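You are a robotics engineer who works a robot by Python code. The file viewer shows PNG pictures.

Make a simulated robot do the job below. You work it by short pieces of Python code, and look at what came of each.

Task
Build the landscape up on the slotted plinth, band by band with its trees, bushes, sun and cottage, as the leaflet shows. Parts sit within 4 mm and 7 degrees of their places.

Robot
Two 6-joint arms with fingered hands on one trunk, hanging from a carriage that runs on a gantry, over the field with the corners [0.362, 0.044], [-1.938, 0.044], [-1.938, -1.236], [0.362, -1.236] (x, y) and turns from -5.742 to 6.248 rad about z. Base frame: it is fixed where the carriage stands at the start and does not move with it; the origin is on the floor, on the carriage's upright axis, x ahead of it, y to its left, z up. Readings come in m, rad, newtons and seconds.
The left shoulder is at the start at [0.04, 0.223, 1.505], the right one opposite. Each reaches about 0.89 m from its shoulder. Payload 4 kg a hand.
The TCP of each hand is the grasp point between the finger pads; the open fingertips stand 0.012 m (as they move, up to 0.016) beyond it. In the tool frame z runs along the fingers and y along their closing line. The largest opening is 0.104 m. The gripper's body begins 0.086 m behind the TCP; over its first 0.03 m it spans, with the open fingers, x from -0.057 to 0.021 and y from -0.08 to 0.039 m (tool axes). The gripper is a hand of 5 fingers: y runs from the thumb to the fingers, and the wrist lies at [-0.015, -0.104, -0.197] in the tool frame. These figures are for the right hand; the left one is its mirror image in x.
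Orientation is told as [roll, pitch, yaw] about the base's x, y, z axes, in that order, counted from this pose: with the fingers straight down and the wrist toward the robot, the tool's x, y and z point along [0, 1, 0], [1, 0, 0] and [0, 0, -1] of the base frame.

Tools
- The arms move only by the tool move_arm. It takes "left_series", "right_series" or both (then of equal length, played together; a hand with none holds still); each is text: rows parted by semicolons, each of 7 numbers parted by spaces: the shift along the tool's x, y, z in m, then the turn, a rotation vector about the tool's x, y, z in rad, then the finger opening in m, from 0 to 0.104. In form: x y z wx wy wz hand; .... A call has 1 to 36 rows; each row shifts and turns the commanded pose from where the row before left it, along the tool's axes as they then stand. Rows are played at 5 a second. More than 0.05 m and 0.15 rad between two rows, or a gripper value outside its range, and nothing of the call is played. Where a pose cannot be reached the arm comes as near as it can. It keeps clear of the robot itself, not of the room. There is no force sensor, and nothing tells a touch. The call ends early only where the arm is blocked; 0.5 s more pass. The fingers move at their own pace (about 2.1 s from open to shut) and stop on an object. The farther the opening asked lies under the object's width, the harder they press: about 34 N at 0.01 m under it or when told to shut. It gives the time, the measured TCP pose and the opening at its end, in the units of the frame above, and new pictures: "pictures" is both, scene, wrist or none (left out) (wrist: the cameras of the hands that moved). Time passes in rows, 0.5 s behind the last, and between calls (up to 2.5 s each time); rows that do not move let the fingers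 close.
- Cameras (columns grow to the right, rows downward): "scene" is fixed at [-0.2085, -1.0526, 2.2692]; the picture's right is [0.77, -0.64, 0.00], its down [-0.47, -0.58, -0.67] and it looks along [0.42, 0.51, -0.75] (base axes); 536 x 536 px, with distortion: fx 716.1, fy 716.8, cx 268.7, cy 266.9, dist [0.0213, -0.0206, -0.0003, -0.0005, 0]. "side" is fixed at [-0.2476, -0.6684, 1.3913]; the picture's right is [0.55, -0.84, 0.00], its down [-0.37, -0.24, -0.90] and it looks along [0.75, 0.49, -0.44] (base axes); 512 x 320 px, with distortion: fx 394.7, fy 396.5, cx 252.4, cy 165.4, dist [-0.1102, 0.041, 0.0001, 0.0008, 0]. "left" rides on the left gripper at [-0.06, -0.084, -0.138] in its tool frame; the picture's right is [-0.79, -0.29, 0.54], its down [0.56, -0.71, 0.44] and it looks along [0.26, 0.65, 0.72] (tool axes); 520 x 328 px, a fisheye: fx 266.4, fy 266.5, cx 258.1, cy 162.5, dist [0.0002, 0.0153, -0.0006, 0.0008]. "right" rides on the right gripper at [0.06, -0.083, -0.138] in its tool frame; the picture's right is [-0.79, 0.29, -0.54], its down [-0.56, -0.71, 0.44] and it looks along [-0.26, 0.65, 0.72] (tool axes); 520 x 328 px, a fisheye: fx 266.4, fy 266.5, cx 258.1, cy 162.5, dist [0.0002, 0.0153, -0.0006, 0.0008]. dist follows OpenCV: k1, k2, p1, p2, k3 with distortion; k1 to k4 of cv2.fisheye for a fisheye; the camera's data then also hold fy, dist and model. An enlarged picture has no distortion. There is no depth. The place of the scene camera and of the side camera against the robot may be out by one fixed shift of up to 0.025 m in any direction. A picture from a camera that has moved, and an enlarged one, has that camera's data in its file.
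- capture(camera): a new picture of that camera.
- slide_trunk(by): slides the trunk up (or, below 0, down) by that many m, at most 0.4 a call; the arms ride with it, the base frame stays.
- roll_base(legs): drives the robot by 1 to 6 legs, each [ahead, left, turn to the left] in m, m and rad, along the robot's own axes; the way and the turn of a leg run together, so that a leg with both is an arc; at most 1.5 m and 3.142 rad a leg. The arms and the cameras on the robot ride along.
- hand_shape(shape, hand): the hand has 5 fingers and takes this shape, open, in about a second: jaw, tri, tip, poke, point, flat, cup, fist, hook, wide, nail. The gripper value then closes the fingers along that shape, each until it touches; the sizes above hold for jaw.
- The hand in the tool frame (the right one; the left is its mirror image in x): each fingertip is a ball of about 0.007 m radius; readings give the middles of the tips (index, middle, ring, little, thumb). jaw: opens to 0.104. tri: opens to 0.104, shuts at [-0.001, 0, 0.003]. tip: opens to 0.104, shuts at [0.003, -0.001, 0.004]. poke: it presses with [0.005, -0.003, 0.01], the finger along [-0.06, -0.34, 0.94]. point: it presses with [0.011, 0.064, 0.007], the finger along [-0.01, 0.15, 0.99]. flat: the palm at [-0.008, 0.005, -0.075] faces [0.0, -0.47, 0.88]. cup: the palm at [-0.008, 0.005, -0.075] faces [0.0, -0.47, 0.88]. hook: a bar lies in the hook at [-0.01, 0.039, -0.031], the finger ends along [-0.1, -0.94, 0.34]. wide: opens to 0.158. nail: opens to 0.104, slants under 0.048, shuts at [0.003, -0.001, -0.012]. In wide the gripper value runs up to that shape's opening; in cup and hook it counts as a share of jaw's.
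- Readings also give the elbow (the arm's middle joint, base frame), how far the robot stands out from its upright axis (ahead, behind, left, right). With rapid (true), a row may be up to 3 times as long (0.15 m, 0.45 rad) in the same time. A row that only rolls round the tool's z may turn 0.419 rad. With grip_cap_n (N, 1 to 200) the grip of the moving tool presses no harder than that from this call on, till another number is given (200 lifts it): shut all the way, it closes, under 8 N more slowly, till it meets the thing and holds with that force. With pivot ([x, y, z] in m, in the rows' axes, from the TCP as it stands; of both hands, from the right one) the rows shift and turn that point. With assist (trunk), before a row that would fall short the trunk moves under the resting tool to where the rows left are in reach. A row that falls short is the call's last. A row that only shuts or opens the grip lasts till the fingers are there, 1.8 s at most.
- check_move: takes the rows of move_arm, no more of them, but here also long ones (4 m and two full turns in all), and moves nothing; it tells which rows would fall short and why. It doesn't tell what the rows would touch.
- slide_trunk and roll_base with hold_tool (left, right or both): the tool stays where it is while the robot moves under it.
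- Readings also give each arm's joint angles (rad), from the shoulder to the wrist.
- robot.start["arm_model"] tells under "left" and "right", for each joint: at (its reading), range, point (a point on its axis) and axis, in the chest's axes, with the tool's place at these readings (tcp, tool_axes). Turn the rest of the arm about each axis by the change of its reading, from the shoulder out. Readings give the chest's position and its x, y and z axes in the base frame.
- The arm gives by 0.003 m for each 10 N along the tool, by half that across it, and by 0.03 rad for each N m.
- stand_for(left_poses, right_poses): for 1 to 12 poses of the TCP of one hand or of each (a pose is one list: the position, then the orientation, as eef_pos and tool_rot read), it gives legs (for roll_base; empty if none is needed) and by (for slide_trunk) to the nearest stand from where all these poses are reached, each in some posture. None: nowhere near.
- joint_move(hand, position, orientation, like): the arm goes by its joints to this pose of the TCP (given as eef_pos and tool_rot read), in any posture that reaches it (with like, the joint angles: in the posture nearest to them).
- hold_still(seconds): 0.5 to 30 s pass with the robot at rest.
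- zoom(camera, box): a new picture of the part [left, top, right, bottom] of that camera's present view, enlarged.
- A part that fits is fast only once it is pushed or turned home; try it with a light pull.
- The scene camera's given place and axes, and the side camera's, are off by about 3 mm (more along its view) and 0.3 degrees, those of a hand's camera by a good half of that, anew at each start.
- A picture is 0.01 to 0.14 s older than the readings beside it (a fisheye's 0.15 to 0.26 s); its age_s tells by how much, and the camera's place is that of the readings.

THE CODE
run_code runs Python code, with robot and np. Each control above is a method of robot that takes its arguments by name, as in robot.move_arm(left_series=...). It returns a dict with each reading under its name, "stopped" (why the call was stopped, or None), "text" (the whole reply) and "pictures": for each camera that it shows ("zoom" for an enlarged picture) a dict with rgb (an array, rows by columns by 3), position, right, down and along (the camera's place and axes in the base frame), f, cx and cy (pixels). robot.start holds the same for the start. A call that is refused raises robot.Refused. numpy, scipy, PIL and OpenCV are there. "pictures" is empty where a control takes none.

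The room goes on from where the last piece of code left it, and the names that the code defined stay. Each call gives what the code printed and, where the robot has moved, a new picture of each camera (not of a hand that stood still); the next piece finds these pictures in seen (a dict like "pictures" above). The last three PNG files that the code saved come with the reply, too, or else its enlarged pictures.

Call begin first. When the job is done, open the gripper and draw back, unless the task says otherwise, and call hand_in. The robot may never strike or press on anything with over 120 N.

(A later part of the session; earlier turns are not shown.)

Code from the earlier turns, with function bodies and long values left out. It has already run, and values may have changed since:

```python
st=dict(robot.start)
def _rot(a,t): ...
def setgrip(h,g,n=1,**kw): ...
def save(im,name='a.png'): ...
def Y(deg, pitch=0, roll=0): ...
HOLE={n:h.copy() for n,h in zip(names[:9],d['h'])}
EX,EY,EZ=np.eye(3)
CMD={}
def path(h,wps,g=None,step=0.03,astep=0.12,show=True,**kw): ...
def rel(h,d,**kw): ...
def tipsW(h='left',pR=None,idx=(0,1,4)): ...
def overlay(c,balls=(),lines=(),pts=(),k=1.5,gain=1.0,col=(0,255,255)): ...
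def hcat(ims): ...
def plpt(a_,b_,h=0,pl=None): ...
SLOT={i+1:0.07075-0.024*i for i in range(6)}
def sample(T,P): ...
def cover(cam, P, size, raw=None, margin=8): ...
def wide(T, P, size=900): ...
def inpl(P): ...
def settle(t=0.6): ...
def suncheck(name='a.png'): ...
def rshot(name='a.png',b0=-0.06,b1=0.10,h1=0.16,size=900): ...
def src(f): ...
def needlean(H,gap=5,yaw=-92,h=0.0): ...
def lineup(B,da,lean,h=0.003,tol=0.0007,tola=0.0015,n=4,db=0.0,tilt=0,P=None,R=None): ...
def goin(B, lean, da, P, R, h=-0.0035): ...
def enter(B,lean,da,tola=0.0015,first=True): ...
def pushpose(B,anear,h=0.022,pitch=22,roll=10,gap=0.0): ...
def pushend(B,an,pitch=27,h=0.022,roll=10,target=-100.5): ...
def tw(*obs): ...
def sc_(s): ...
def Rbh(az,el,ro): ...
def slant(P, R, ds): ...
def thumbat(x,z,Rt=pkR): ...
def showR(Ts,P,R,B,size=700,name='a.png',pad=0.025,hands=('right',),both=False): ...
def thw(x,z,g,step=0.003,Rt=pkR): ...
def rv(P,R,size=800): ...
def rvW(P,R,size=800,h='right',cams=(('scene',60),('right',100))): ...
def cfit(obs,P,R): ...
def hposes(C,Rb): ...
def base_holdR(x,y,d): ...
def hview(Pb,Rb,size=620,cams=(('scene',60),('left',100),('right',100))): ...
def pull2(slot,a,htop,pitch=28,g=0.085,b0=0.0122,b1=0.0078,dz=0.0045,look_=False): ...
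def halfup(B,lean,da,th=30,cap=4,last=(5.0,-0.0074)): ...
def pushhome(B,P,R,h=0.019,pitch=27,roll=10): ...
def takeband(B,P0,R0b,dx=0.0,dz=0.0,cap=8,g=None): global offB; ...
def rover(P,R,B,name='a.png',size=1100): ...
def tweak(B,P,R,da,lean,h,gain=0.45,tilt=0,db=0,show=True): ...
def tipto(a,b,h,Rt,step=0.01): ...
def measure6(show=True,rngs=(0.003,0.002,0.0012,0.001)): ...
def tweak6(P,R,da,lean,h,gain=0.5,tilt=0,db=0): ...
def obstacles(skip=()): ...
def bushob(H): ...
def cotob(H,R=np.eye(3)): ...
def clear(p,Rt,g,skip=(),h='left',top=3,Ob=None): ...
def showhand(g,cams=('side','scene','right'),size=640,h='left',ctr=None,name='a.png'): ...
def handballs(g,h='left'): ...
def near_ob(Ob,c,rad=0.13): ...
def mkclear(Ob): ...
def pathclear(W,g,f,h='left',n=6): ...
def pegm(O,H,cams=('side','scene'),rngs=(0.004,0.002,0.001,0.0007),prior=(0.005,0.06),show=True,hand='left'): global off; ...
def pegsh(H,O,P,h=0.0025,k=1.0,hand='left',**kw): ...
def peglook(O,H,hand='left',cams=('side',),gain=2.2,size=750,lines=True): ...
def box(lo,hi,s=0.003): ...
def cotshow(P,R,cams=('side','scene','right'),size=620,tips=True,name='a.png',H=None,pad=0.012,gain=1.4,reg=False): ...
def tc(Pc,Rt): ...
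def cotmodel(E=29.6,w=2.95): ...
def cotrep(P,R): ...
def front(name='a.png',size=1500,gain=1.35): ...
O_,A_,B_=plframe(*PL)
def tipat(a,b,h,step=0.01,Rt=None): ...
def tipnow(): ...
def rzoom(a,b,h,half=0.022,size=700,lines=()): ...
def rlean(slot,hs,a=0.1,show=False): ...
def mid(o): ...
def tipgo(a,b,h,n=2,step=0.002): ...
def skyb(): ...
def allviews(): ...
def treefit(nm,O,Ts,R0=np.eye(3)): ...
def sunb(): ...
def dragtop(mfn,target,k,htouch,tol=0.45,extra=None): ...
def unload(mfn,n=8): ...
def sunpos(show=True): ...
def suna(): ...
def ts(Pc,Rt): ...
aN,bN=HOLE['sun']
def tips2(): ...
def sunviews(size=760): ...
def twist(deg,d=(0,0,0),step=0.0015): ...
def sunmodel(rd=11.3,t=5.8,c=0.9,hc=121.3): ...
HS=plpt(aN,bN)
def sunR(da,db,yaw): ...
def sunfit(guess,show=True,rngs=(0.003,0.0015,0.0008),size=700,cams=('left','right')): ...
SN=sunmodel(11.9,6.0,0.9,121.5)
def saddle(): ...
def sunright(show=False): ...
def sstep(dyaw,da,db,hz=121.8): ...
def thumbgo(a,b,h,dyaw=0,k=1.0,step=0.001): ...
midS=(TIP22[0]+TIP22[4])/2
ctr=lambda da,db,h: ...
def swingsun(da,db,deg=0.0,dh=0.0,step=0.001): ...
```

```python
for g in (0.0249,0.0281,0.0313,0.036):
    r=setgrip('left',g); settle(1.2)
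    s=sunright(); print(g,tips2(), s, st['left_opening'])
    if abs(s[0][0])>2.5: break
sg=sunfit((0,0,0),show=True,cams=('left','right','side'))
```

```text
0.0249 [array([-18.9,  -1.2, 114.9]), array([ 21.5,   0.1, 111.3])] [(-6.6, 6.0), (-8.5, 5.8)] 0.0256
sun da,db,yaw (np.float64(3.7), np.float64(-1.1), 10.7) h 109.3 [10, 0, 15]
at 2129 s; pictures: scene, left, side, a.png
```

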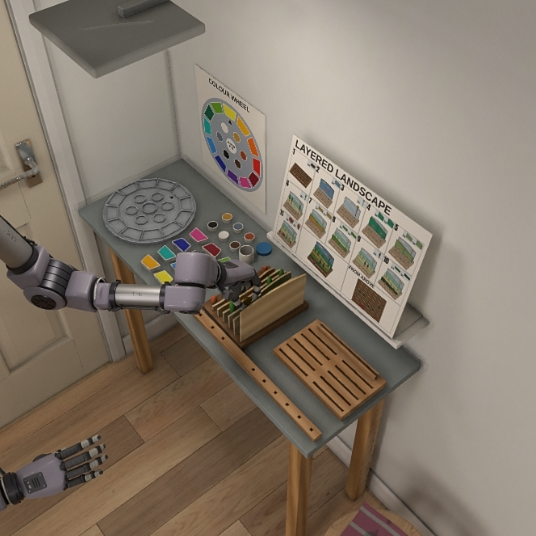

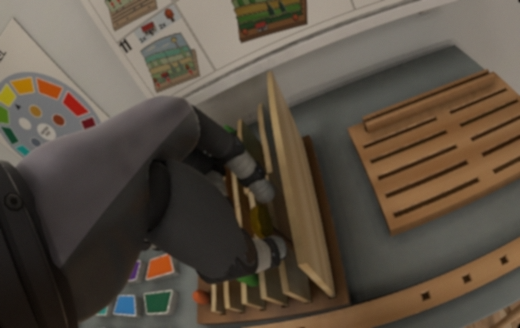

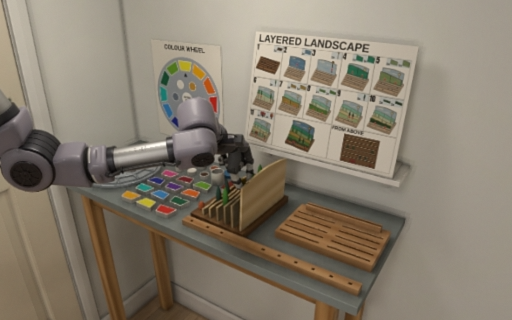

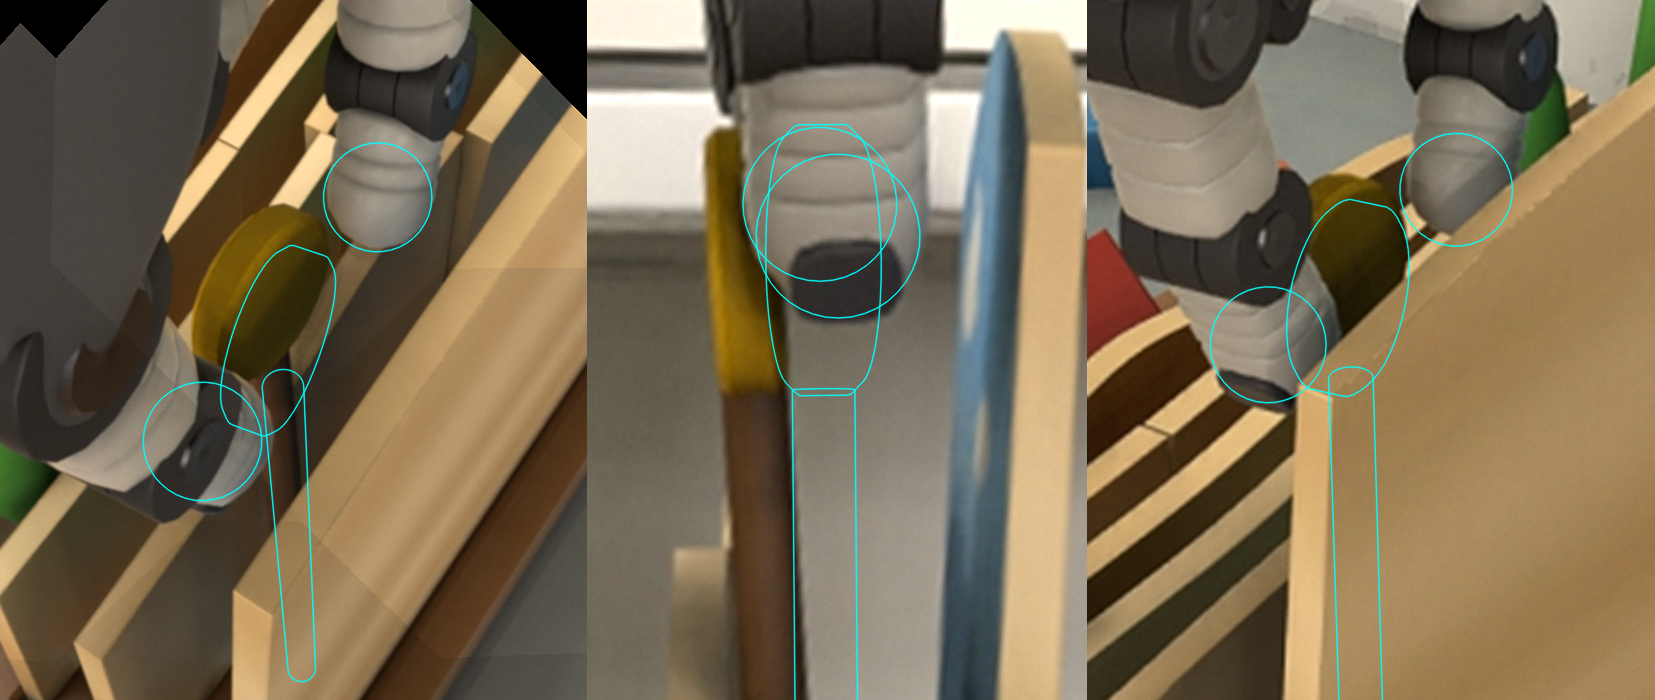

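```python
sg=sunfit((0,-8,0),show=False,cams=('left','right','side'))
def stemline(hs=(0.003,0.008,0.015,0.03,0.045,0.06,0.075,0.09),show=True):
    G=np.array([plpt(aN,bN+d,h_) for d in(-0.018,0.018) for h_ in(-0.008,0.10)]);T=cover('right',G,50);bs=np.arange(-0.013,0.0101,0.00005);out=[]
    ims=[]
    for hh in hs:
        X=np.array([[plpt(aN,bN+d,hh+e) for d in bs] for e in(-0.001,-0.0005,0,0.0005,0.001)]);C=np.nanmean(sample(T,X),0);ims.append(C)
    if show:
        W=wide(T,G,1100);L=[(np.array([plpt(aN,bN+d,-0.0135),plpt(aN,bN+d,0.1)]),(0,255,255)) for d in(-0.0029,0.0029)]
        L+=[(np.array([plpt(aN,bN-0.005,hh),plpt(aN,bN+0.005,hh)]),(255,0,255)) for hh in (0.0,0.05)]
        save(overlay(W,lines=L,k=1,gain=2.2))
    return bs,ims
bs,ims=stemline()
print(SN.keys()); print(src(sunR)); print(HS, plpt(aN,bN,0))
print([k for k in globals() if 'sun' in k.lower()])
```

```text
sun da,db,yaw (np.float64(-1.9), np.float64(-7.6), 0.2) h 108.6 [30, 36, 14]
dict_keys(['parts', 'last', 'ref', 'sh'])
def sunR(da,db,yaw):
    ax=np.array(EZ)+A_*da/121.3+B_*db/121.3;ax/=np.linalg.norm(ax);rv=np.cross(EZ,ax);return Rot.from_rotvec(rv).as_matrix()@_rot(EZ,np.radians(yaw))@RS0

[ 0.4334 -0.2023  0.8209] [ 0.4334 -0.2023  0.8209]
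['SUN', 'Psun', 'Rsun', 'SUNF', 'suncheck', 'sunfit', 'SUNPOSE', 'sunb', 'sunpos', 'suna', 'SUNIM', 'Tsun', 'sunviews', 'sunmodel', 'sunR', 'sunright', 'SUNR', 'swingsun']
at 2129 s; pictures: a.png
```

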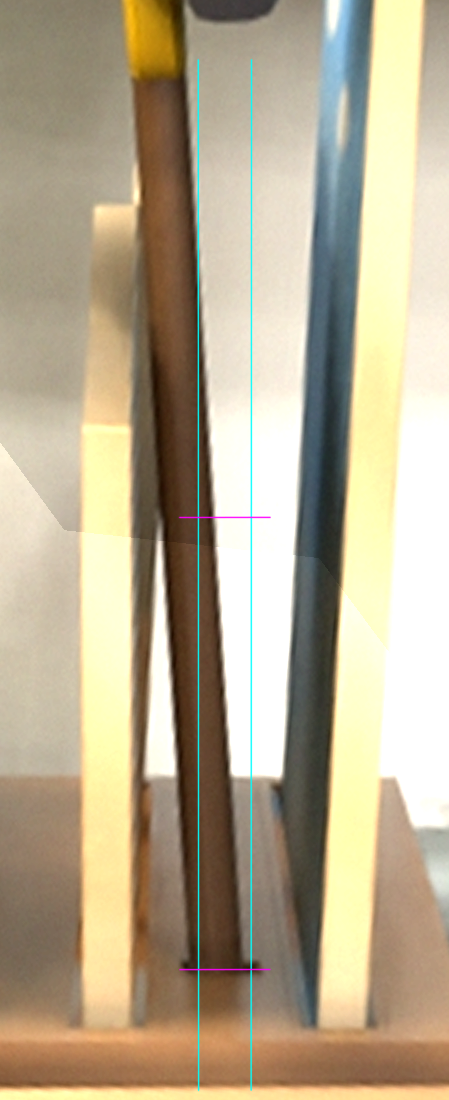

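```python
print(HOLE)
for n in ('SUN','Psun','SUNPOSE','SUNF'):
    v=globals()[n]; print(n, type(v), (v if not isinstance(v,dict) else {k:(np.shape(x) if hasattr(x,'shape') else type(x)) for k,x in v.items()}))
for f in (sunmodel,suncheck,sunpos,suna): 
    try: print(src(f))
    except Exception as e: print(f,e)
rshot(size=1300)
```

```text
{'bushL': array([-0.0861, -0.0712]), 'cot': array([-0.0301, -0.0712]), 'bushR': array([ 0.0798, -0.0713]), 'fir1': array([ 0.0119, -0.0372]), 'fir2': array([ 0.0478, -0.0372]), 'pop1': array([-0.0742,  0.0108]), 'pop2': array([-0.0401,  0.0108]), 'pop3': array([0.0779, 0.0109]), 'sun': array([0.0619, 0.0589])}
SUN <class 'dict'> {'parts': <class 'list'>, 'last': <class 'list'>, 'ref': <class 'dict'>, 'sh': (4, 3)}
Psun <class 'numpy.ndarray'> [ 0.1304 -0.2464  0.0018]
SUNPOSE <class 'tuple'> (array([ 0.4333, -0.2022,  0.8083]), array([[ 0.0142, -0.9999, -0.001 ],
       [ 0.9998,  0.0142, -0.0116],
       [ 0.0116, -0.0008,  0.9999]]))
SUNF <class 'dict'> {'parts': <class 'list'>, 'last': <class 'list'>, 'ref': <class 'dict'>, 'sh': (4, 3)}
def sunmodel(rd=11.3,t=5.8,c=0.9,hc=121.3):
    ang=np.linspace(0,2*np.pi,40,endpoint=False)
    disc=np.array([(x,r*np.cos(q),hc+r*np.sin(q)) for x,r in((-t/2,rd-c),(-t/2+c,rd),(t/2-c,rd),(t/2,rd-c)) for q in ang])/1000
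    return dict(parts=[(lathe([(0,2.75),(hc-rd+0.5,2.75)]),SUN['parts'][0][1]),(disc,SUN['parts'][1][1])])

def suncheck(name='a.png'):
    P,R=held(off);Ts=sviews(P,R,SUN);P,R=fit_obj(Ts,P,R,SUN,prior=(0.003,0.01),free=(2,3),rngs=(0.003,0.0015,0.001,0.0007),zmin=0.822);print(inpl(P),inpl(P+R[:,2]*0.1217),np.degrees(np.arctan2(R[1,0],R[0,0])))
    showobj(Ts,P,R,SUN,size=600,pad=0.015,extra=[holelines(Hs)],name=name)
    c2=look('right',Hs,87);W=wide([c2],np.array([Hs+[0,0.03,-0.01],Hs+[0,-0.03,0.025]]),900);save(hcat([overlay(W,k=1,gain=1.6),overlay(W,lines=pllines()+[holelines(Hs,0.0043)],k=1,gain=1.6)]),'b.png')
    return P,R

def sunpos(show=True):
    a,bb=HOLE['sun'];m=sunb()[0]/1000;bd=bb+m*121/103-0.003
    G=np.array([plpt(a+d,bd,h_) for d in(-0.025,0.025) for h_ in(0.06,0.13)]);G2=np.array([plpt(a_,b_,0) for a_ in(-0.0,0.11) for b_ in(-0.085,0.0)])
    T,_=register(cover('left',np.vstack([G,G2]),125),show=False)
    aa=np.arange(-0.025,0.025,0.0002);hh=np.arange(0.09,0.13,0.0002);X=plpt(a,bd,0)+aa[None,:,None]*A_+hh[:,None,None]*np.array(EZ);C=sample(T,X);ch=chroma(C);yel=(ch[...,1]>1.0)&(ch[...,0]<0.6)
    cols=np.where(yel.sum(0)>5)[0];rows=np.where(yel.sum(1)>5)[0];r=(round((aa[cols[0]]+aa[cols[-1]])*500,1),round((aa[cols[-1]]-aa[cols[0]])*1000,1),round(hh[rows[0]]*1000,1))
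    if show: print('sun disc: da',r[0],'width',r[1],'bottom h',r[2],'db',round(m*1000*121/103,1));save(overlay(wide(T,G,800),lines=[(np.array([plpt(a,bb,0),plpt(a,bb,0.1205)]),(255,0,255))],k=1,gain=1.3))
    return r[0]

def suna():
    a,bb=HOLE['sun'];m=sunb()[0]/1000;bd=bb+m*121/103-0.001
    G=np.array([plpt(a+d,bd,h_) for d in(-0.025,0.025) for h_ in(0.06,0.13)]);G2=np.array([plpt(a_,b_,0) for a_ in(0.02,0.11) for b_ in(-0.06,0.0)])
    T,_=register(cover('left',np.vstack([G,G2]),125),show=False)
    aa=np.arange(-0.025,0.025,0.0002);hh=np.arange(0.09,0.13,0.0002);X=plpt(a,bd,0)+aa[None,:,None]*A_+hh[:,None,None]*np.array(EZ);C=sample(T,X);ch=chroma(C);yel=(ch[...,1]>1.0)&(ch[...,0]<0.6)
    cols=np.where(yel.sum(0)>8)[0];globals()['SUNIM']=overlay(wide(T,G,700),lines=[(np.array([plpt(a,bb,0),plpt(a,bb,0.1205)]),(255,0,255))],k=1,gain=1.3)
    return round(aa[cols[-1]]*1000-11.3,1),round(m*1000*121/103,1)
at 2129 s; pictures: a.png
```

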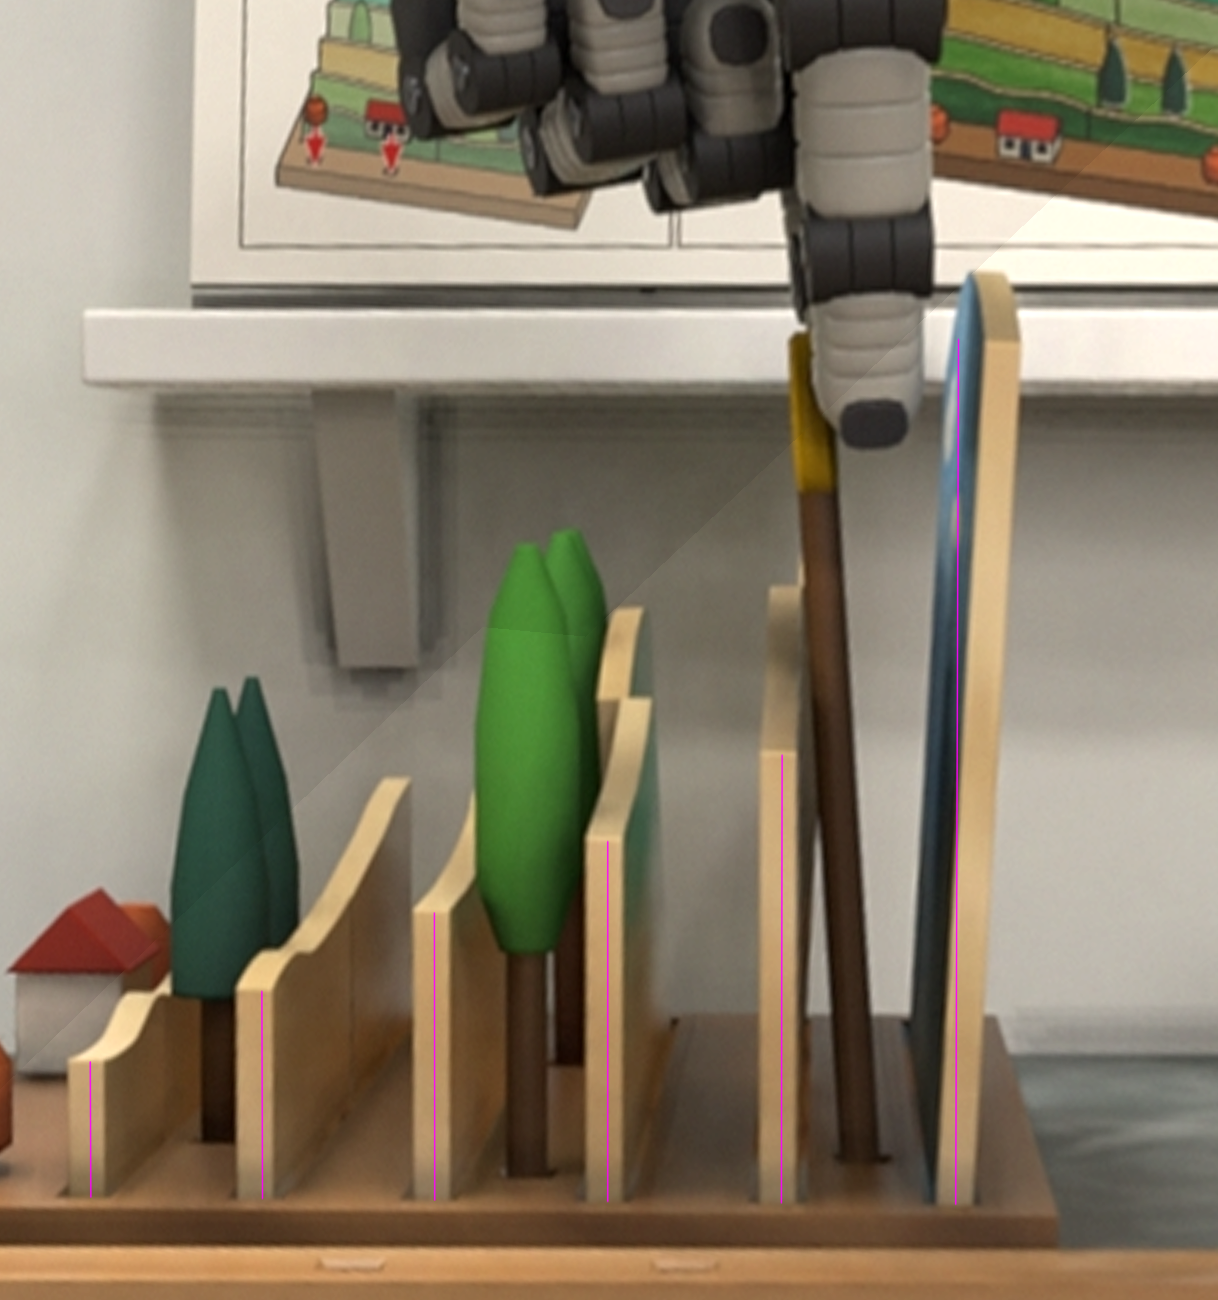

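```python
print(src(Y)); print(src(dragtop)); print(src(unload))
r=setgrip('left',0.042); settle(0.5)
print(tips2(), sunright())
twist(0,(0,0.5,30),step=0.004)
print(tips2(), sunright(), skyb())
r=setgrip('left',0.003,grip_cap_n=10); settle(0.6)
print(tips2())
rshot(size=900,b0=0.0,h1=0.19)
```

```text
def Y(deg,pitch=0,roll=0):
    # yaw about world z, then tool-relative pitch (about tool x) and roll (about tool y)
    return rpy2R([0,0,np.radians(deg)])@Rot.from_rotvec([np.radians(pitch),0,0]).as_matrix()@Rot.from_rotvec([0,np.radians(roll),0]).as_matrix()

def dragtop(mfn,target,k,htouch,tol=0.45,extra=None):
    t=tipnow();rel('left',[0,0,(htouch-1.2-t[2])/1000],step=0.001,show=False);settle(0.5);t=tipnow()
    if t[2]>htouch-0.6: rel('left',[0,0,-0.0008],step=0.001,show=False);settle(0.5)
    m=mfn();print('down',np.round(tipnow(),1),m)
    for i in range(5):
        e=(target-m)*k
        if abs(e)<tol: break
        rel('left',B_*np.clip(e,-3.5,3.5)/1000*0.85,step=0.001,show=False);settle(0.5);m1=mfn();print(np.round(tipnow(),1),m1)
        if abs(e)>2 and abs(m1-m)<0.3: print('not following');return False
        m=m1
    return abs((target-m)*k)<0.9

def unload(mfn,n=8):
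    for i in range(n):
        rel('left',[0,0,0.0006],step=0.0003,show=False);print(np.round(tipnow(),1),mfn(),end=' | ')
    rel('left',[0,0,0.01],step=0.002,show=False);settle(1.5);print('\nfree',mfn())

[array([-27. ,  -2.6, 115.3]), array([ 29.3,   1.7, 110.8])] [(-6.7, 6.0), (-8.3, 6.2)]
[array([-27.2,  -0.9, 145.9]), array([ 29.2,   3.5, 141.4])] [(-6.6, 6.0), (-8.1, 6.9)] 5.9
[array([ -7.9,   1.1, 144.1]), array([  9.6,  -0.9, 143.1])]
at 2135 s; pictures: scene, left, side, a.png
```

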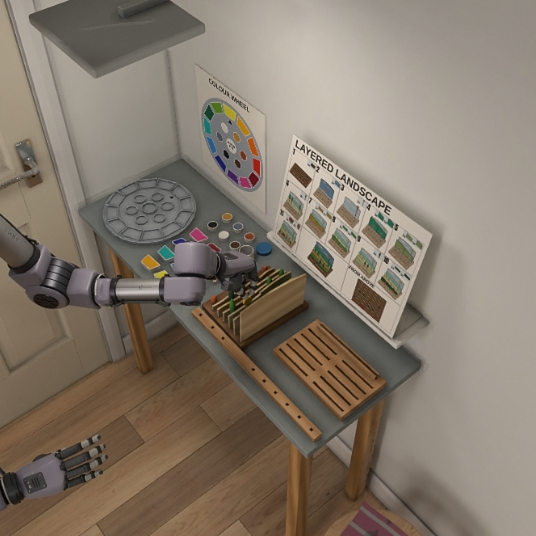

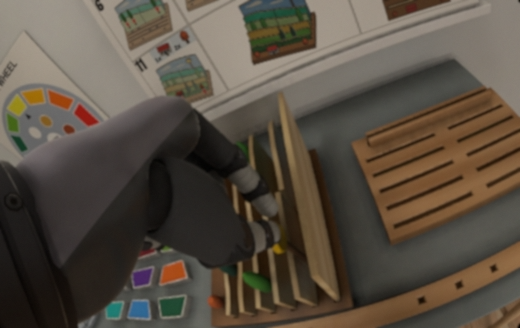

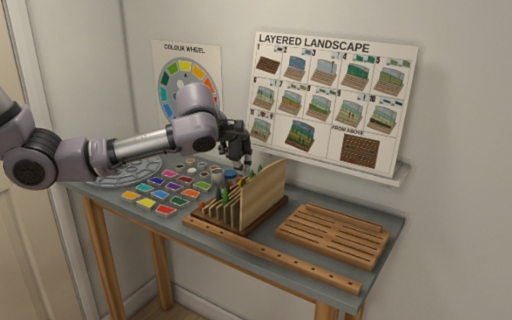

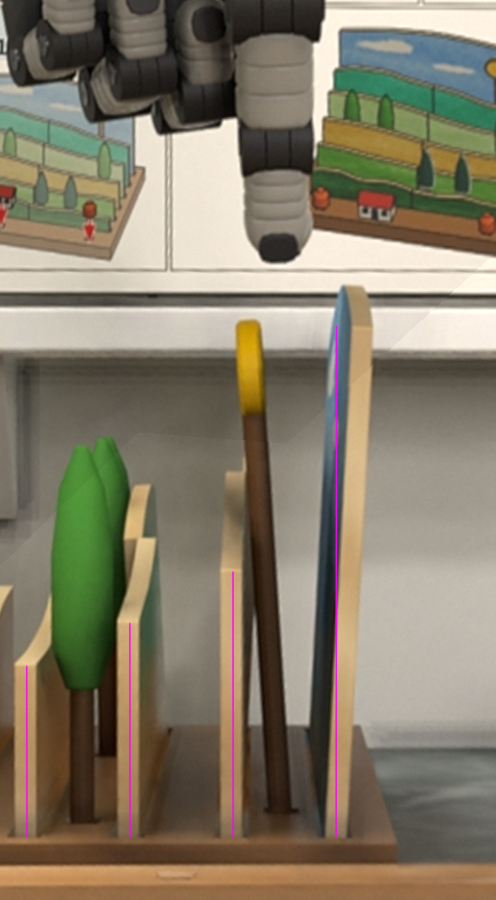

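```python
def skyview(name='a.png',size=800):
    G=np.array([plpt(aN,bN+e,h_) for e in(-0.024,0.032) for h_ in(0.095,0.155)]);T=cover('right',G,60)
    im=overlay(wide(T,G,size),lines=[(np.array([plpt(0.1,SLOT[1],0.09),plpt(0.1,SLOT[1],0.119)]),(255,0,255))],balls=[(t,0.007) for t in tipsW('left',idx=(0,4))],k=1,gain=1.4)
    G2=np.array([plpt(aN+d,bN+e,h_) for d in(-0.03,0.03) for e in(-0.015,0.025) for h_ in(0.10,0.145)]);T2=cover('side',G2,60)
    im2=overlay(wide(T2,G2,size),lines=[],balls=[(t,0.007) for t in tipsW('left',idx=(0,4))],k=1,gain=1.4)
    save(hcat([im,im2]),name)
twist(0,(0,19.3,0),step=0.003)
twist(0,(0,0,-8),step=0.002)
print(tips2(),skyb()); skyview()
```

```text
[array([ -7.8,  20.2, 135.8]), array([  9.8,  18.2, 134.8])] 6.0
at 2139 s; pictures: scene, left, side, a.png
```

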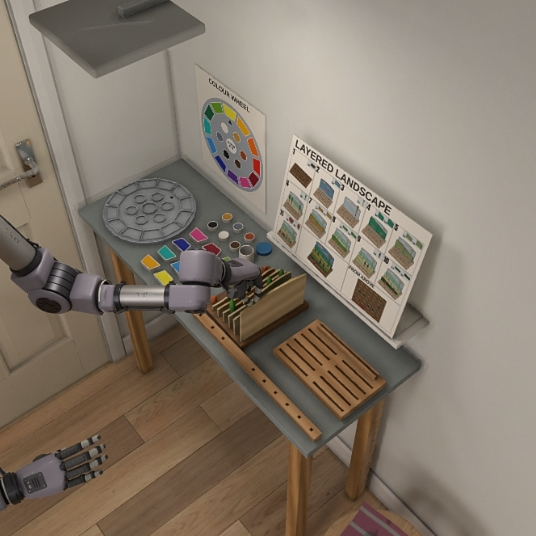

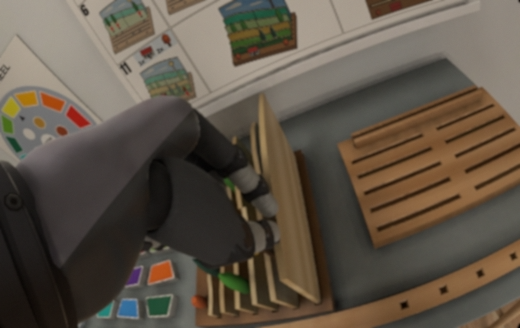

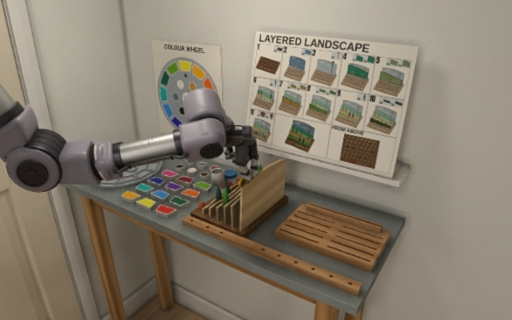

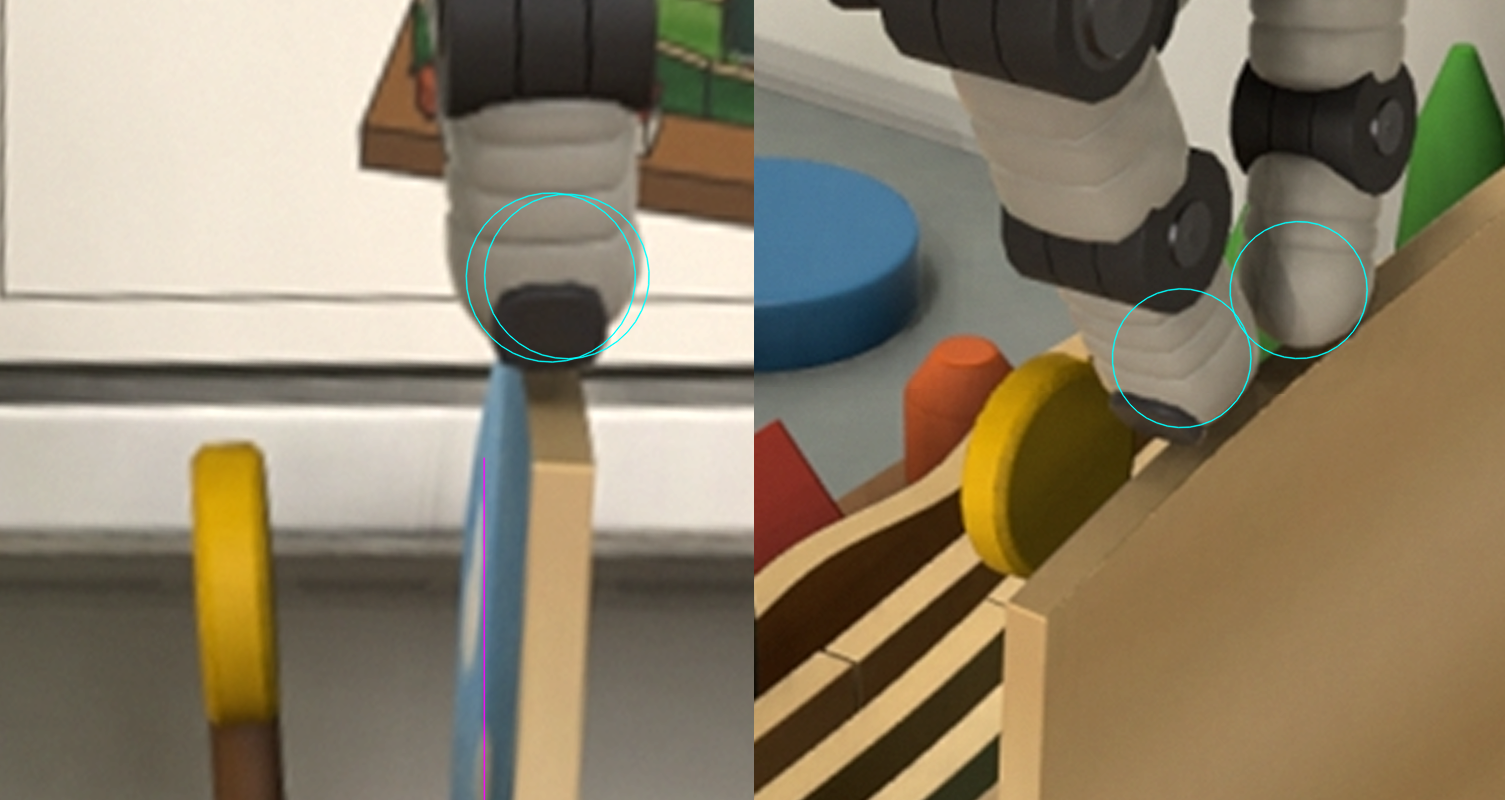

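```python
twist(0,(0,0,-3.4),step=0.001)
print(tips2(),skyb())
twist(0,(0,-2.5,0),step=0.001)
print(tips2(),skyb()); skyview()
```

```text
[array([ -8.7,  21.4, 134.7]), array([  7.8,  18.1, 133.6])] 6.6
[array([-10. ,  19.5, 135.1]), array([  8. ,  16.9, 134.6])] 5.1
at 2142 s; pictures: scene, side, a.png
```

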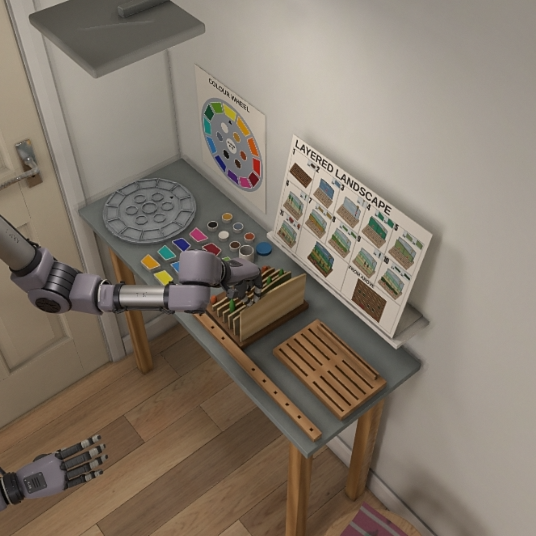

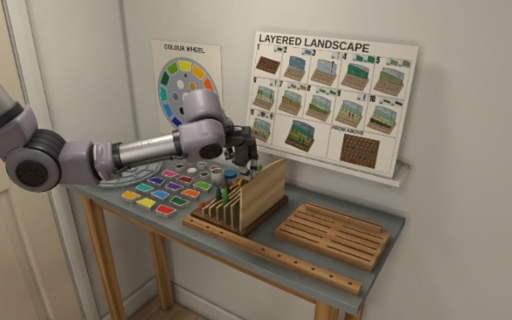

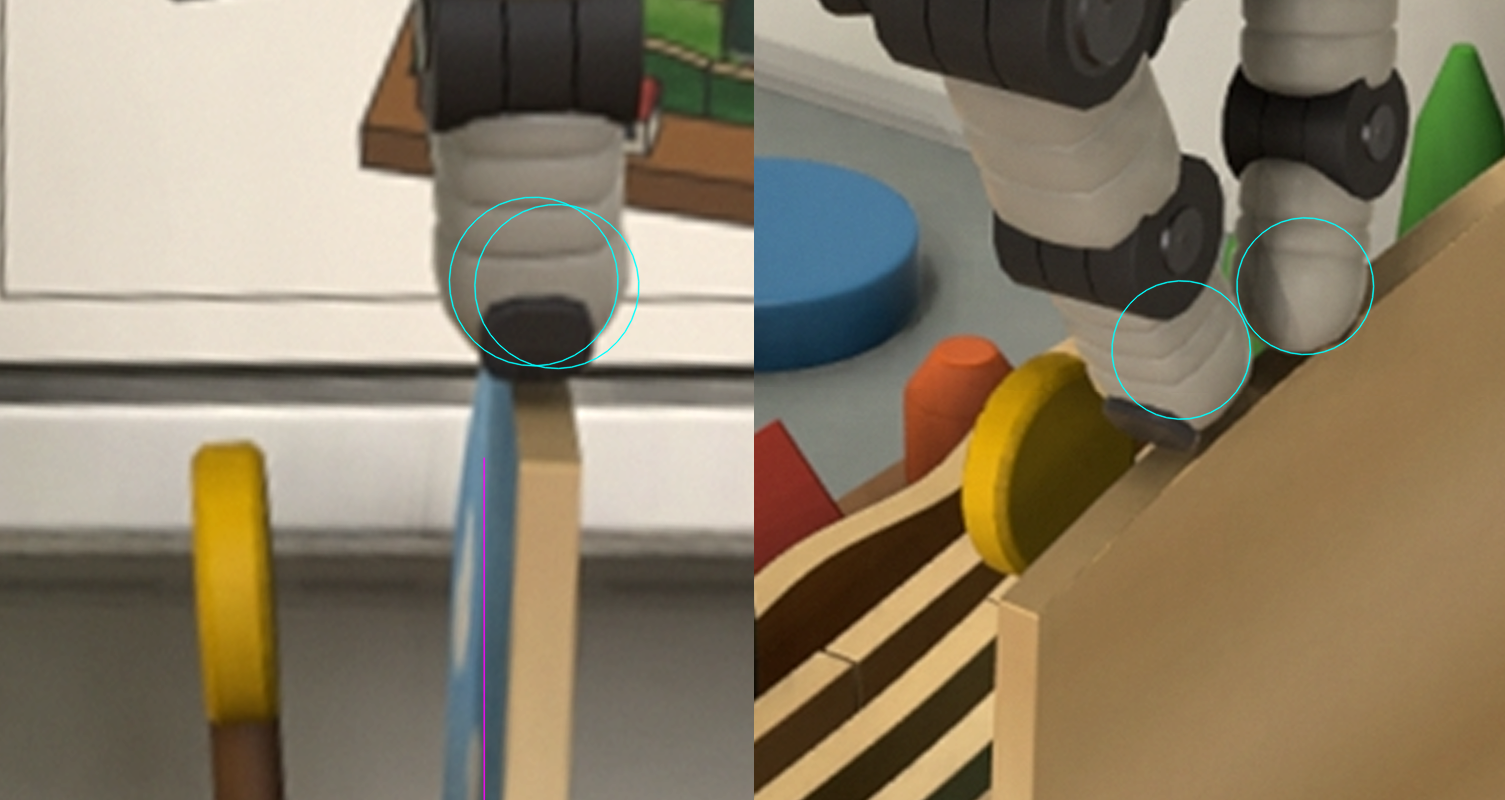

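```python
twist(0,(0,-2.0,1.0),step=0.001); m=skyb(); print(tips2(),m)
for i in range(5):
    e=(-0.1-m)*1.1
    if abs(e)<0.5: break
    twist(0,(0,float(np.clip(e*0.85,-2.5,2.5)),0),step=0.001); m=skyb(); print(tips2(),m)
skyview()
```

```text
[array([ -8.2,  16.9, 134.8]), array([  9.8,  14.3, 134.3])] 2.4
[array([ -8.8,  14.7, 133.9]), array([  9.3,  12.1, 133.4])] -0.1
at 2145 s; pictures: scene, left, side, a.png
```

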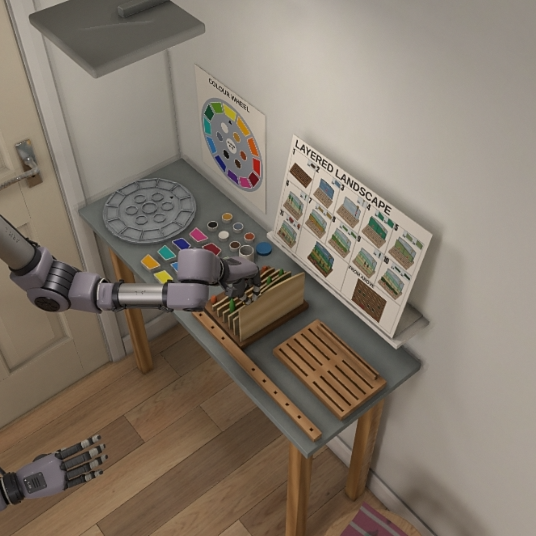

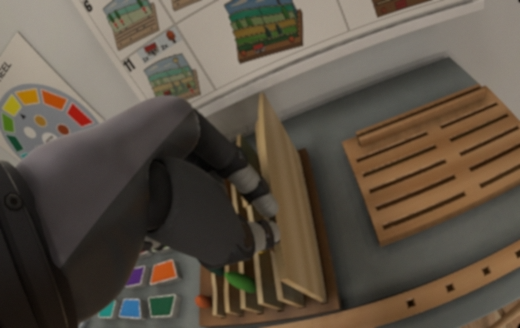

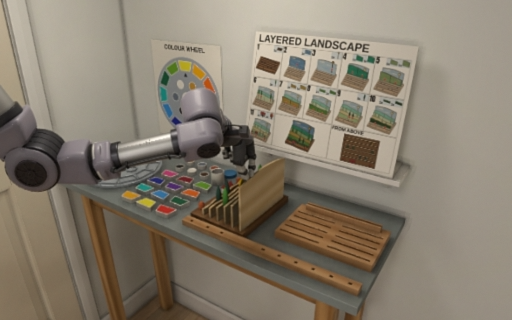

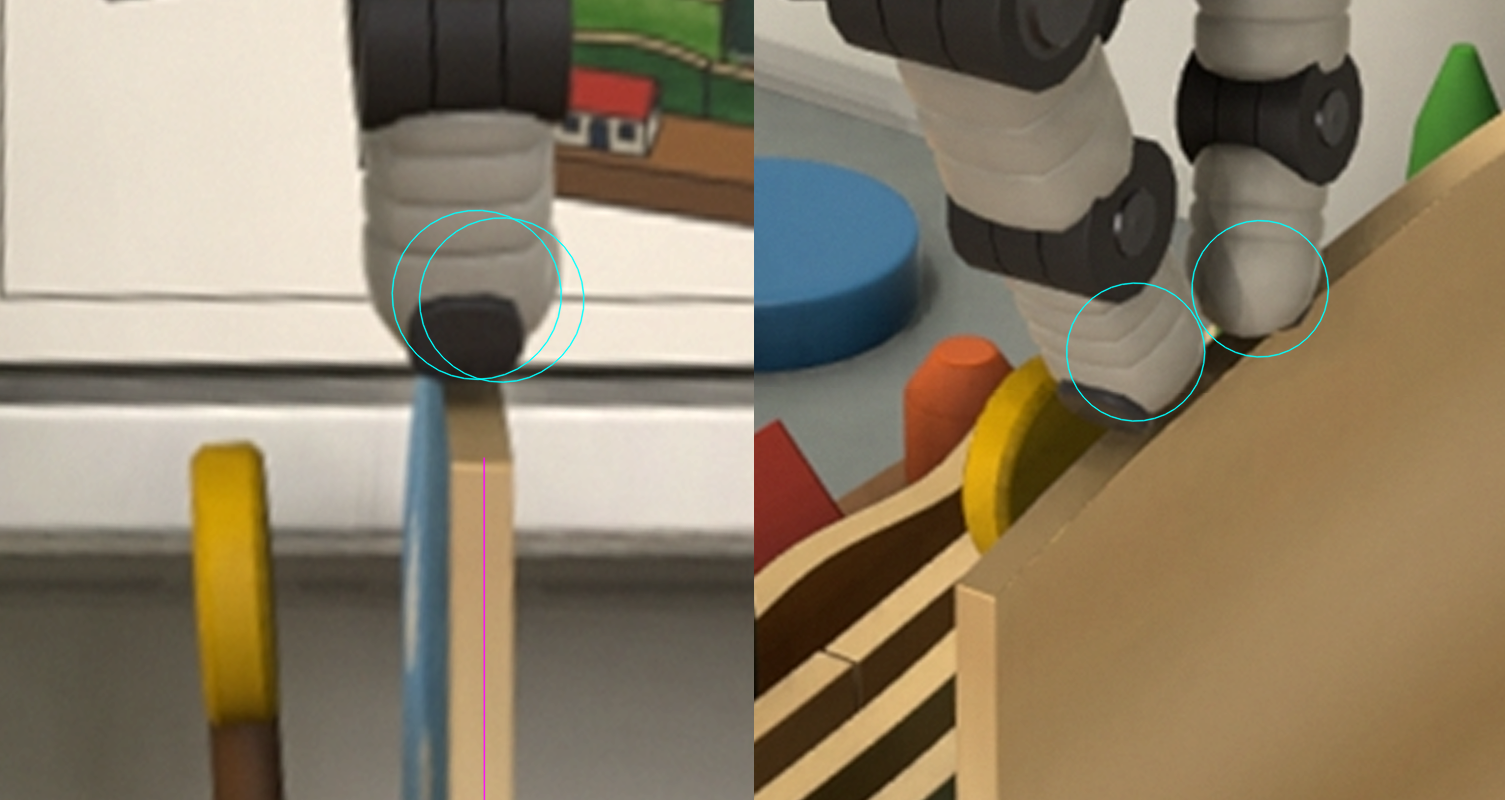

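```python
for i in range(8):
    rel('left',[0,0,0.0006],step=0.0003,show=False);print(saddle()[0],skyb(),end=' | ')
rel('left',[0,0,0.01],step=0.002,show=False);settle(1.5);print('\nfree',skyb(),tips2(),sunright())
skyview()
```

```text
[  0.3  13.3 133.6] -0.1 | [  0.3  13.3 133.4] -0.1 | [  1.2  12.8 135.1] -0.3 | [  1.5  12.7 135.3] -0.4 | [  1.6  12.7 135.2] -0.4 | [  0.3  12.6 136.2] -0.3 | [  2.   11.1 138.1] -0.4 | [  1.   11.9 138.1] -0.4 | 
free -0.4 [array([ -7.1,  12.4, 148.8]), array([ 10.6,  11. , 147.8])] [(-6.6, 5.9), (-8.1, 6.9)]
at 2154 s; pictures: scene, left, side, a.png
```

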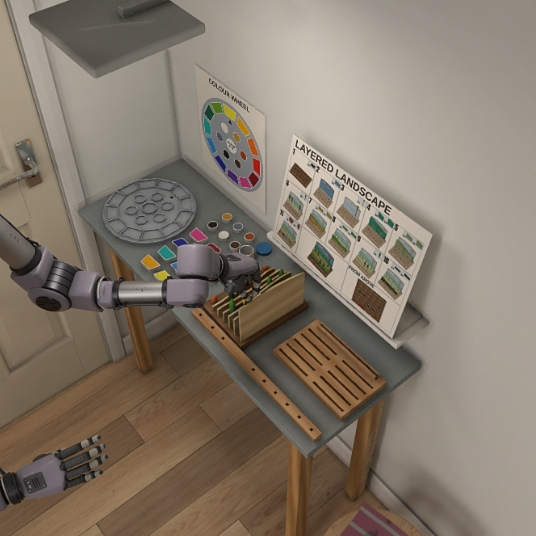

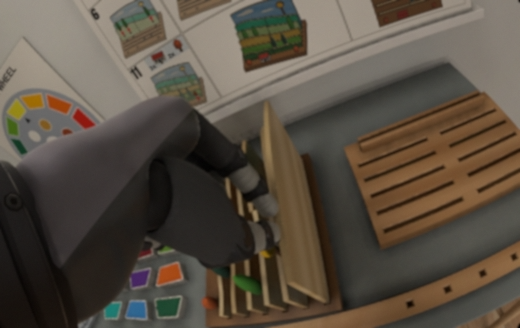

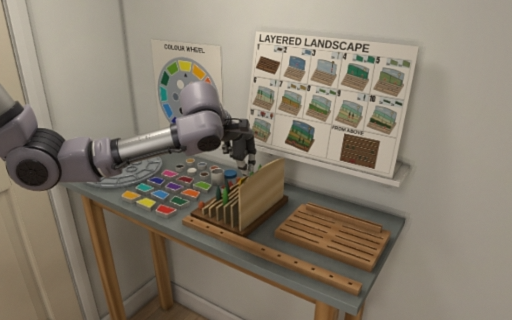

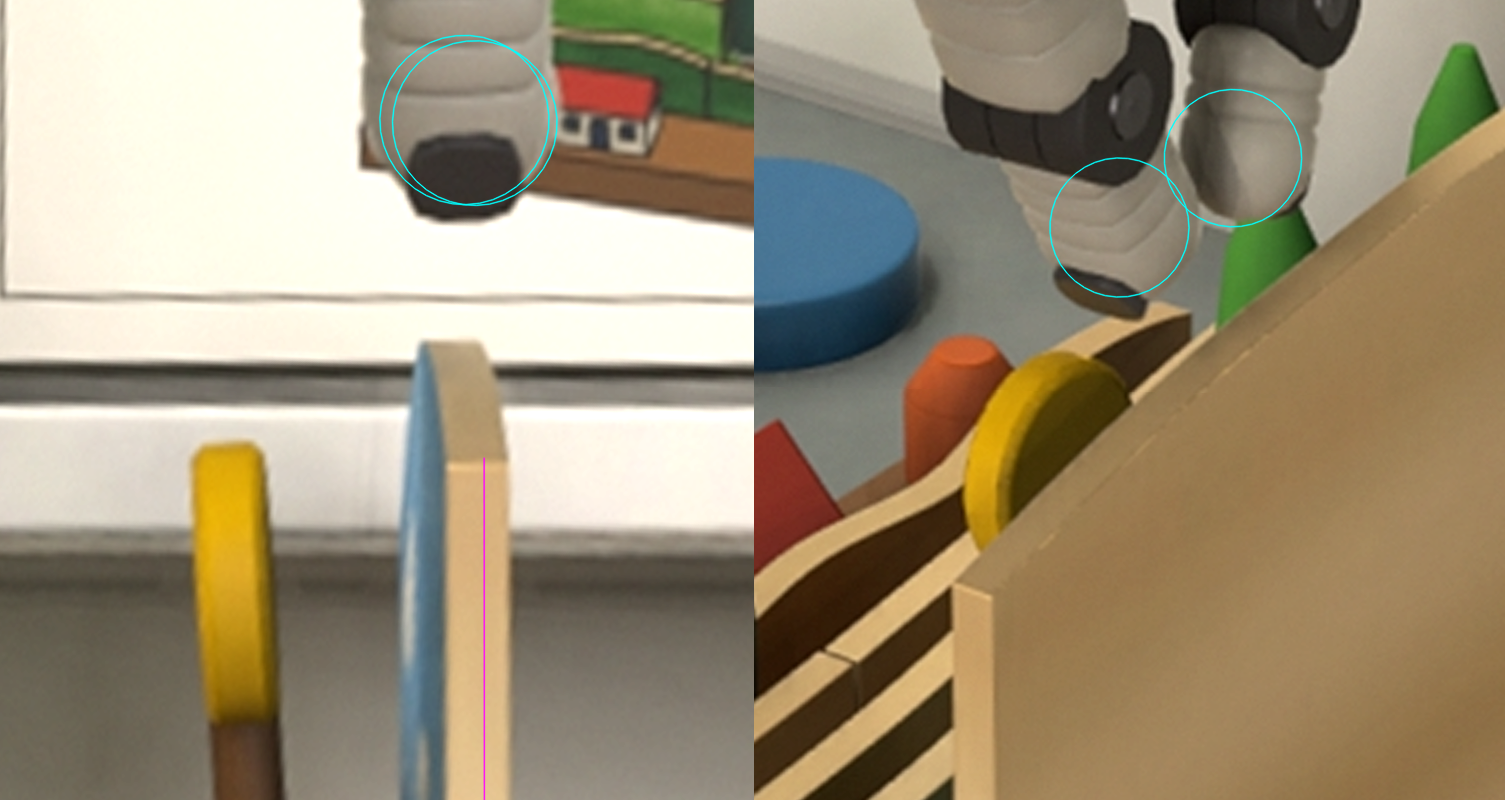

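```python
sg=sunfit((-2,-8,0),show=False,cams=('left','right','side'))
r=setgrip('left',0.0,grip_cap_n=3); settle(0.5)
p,Rt=CMD['left'];c=p+Rt@midS;print('mid',inpl(c)-[aN*1000,bN*1000,0],tips2())
Rn=_rot(A_,np.radians(12))@Rt
c1=c+(A_*(-4.0)+B_*(-36.0))/1000
path('left',[(c1-Rn@midS,Rn,None,0.005)],astep=0.03,show=False);settle(0.6)
print(tips2(),skyb(),sunright())
twist(0,(0,0,-24),step=0.004)
print(tips2())
sg=sunfit(sg,show=False,cams=('left','right','side'))
def pushview(name='a.png',size=800):
    G=np.array([plpt(aN,bN+e,h_) for e in(-0.038,0.018) for h_ in(0.085,0.14)]);T=cover('right',G,60)
    im=overlay(wide(T,G,size),lines=[(np.array([plpt(aN,bN,0.08),plpt(aN,bN,0.125)]),(255,0,255))],balls=[(t,0.007) for t in tipsW('left',idx=(0,4))],k=1,gain=1.4)
    G2=np.array([plpt(aN+d,bN+e,h_) for d in(-0.025,0.025) for e in(-0.025,0.008) for h_ in(0.095,0.13)])
    ims=[im]
    for cam in('side','left'):
        T2=cover(cam,G2,60 if cam=='side' else 110)
        ims.append(overlay(wide(T2,G2,size),lines=[],balls=[(t,0.007) for t in tipsW('left',idx=(0,4))],k=1,gain=1.5))
    save(hcat(ims),name)
pushview(size=650)
```

```text
sun da,db,yaw (np.float64(-2.0), np.float64(-7.7), 1.0) h 108.7 [11, 44, 18]
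mid [  0.8398  15.0015 147.9   ] [array([ -2.6,  14.1, 148.5]), array([  7.2,   9.8, 148.9])]
[array([ -7.1, -21.7, 148.2]), array([  2.6, -26. , 147.8])] -0.1 [(-6.6, 6.0), (-8.0, 6.8)]
[array([ -7.2, -21.5, 122.9]), array([  2.5, -25.8, 122.5])]
sun da,db,yaw (np.float64(-2.0), np.float64(-7.7), -0.8) h 108.8 [16, 45, 18]
at 2160 s; pictures: scene, left, side, a.png
```

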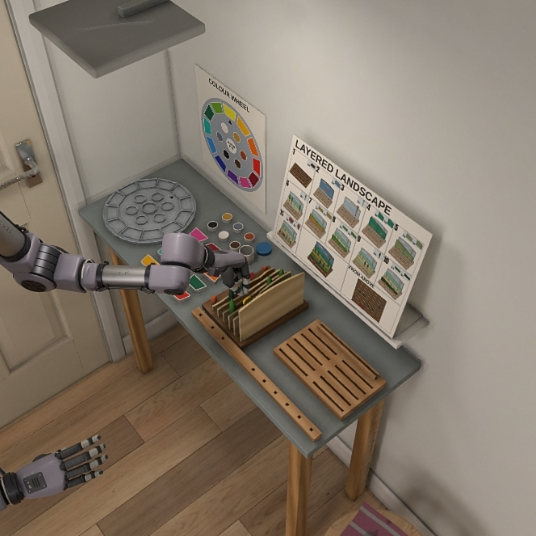

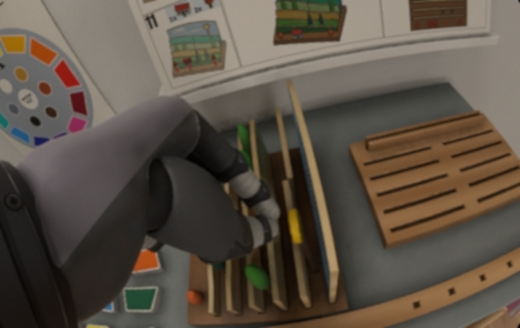

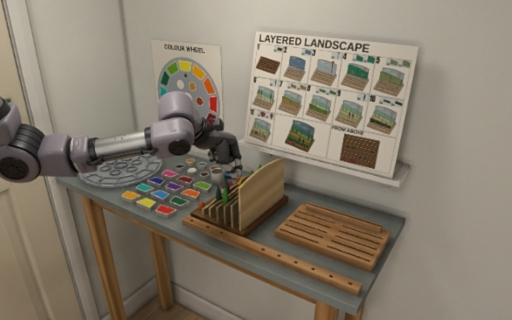

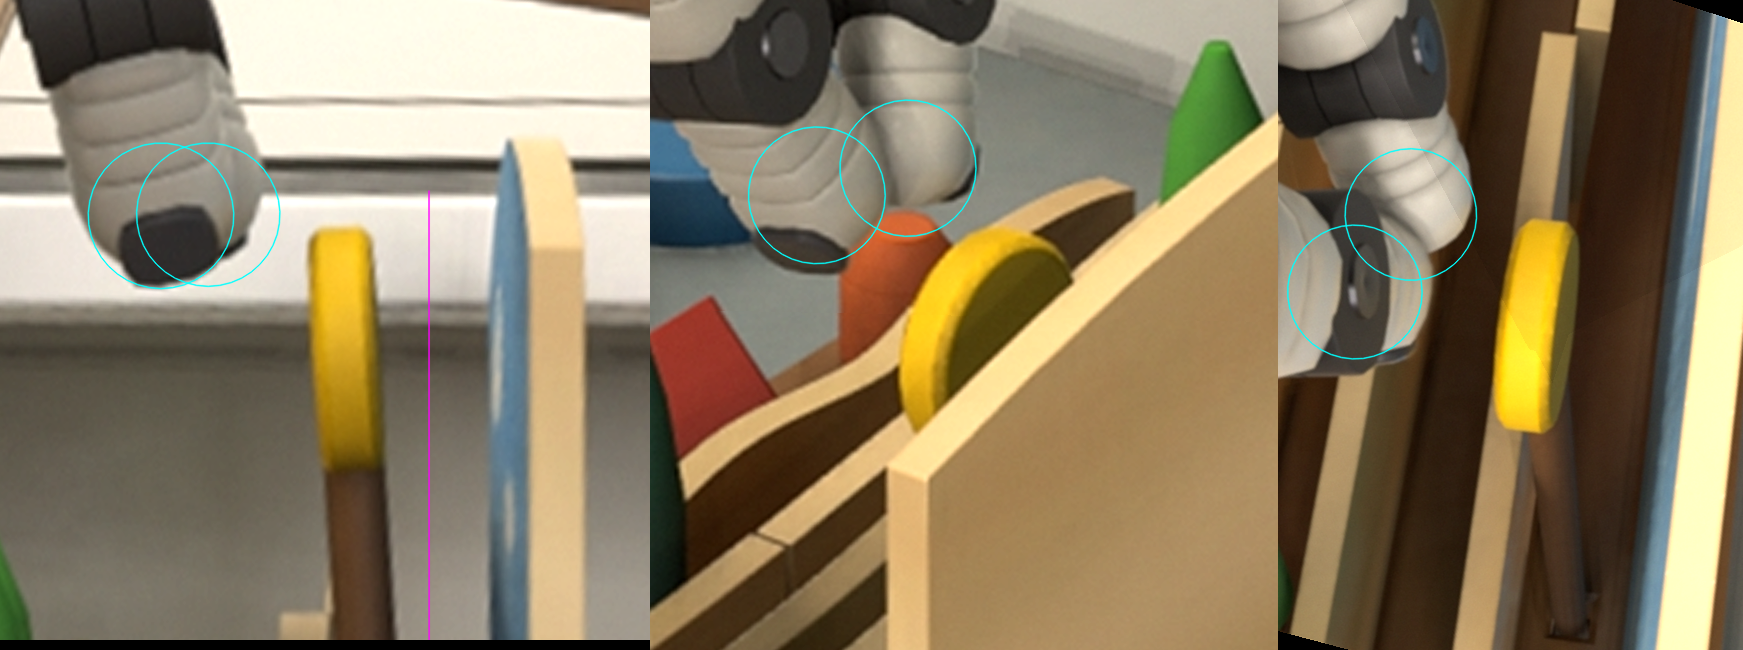

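```python
r=setgrip('left',0.008); settle(0.5); r=setgrip('left',0.0015); settle(0.5)
print(tips2())
twist(0,(0,0.5,-14.5),step=0.003)
print(tips2(),sunright())
pushview(size=700)
```

```text
[array([ -6.9, -21.5, 123.3]), array([  3.3, -24.5, 121.6])]
[array([ -6.3, -19.6, 110.5]), array([  3.9, -22.7, 108.8])] [(-6.6, 5.8), (-8.1, 6.7)]
at 2165 s; pictures: scene, left, side, a.png
```

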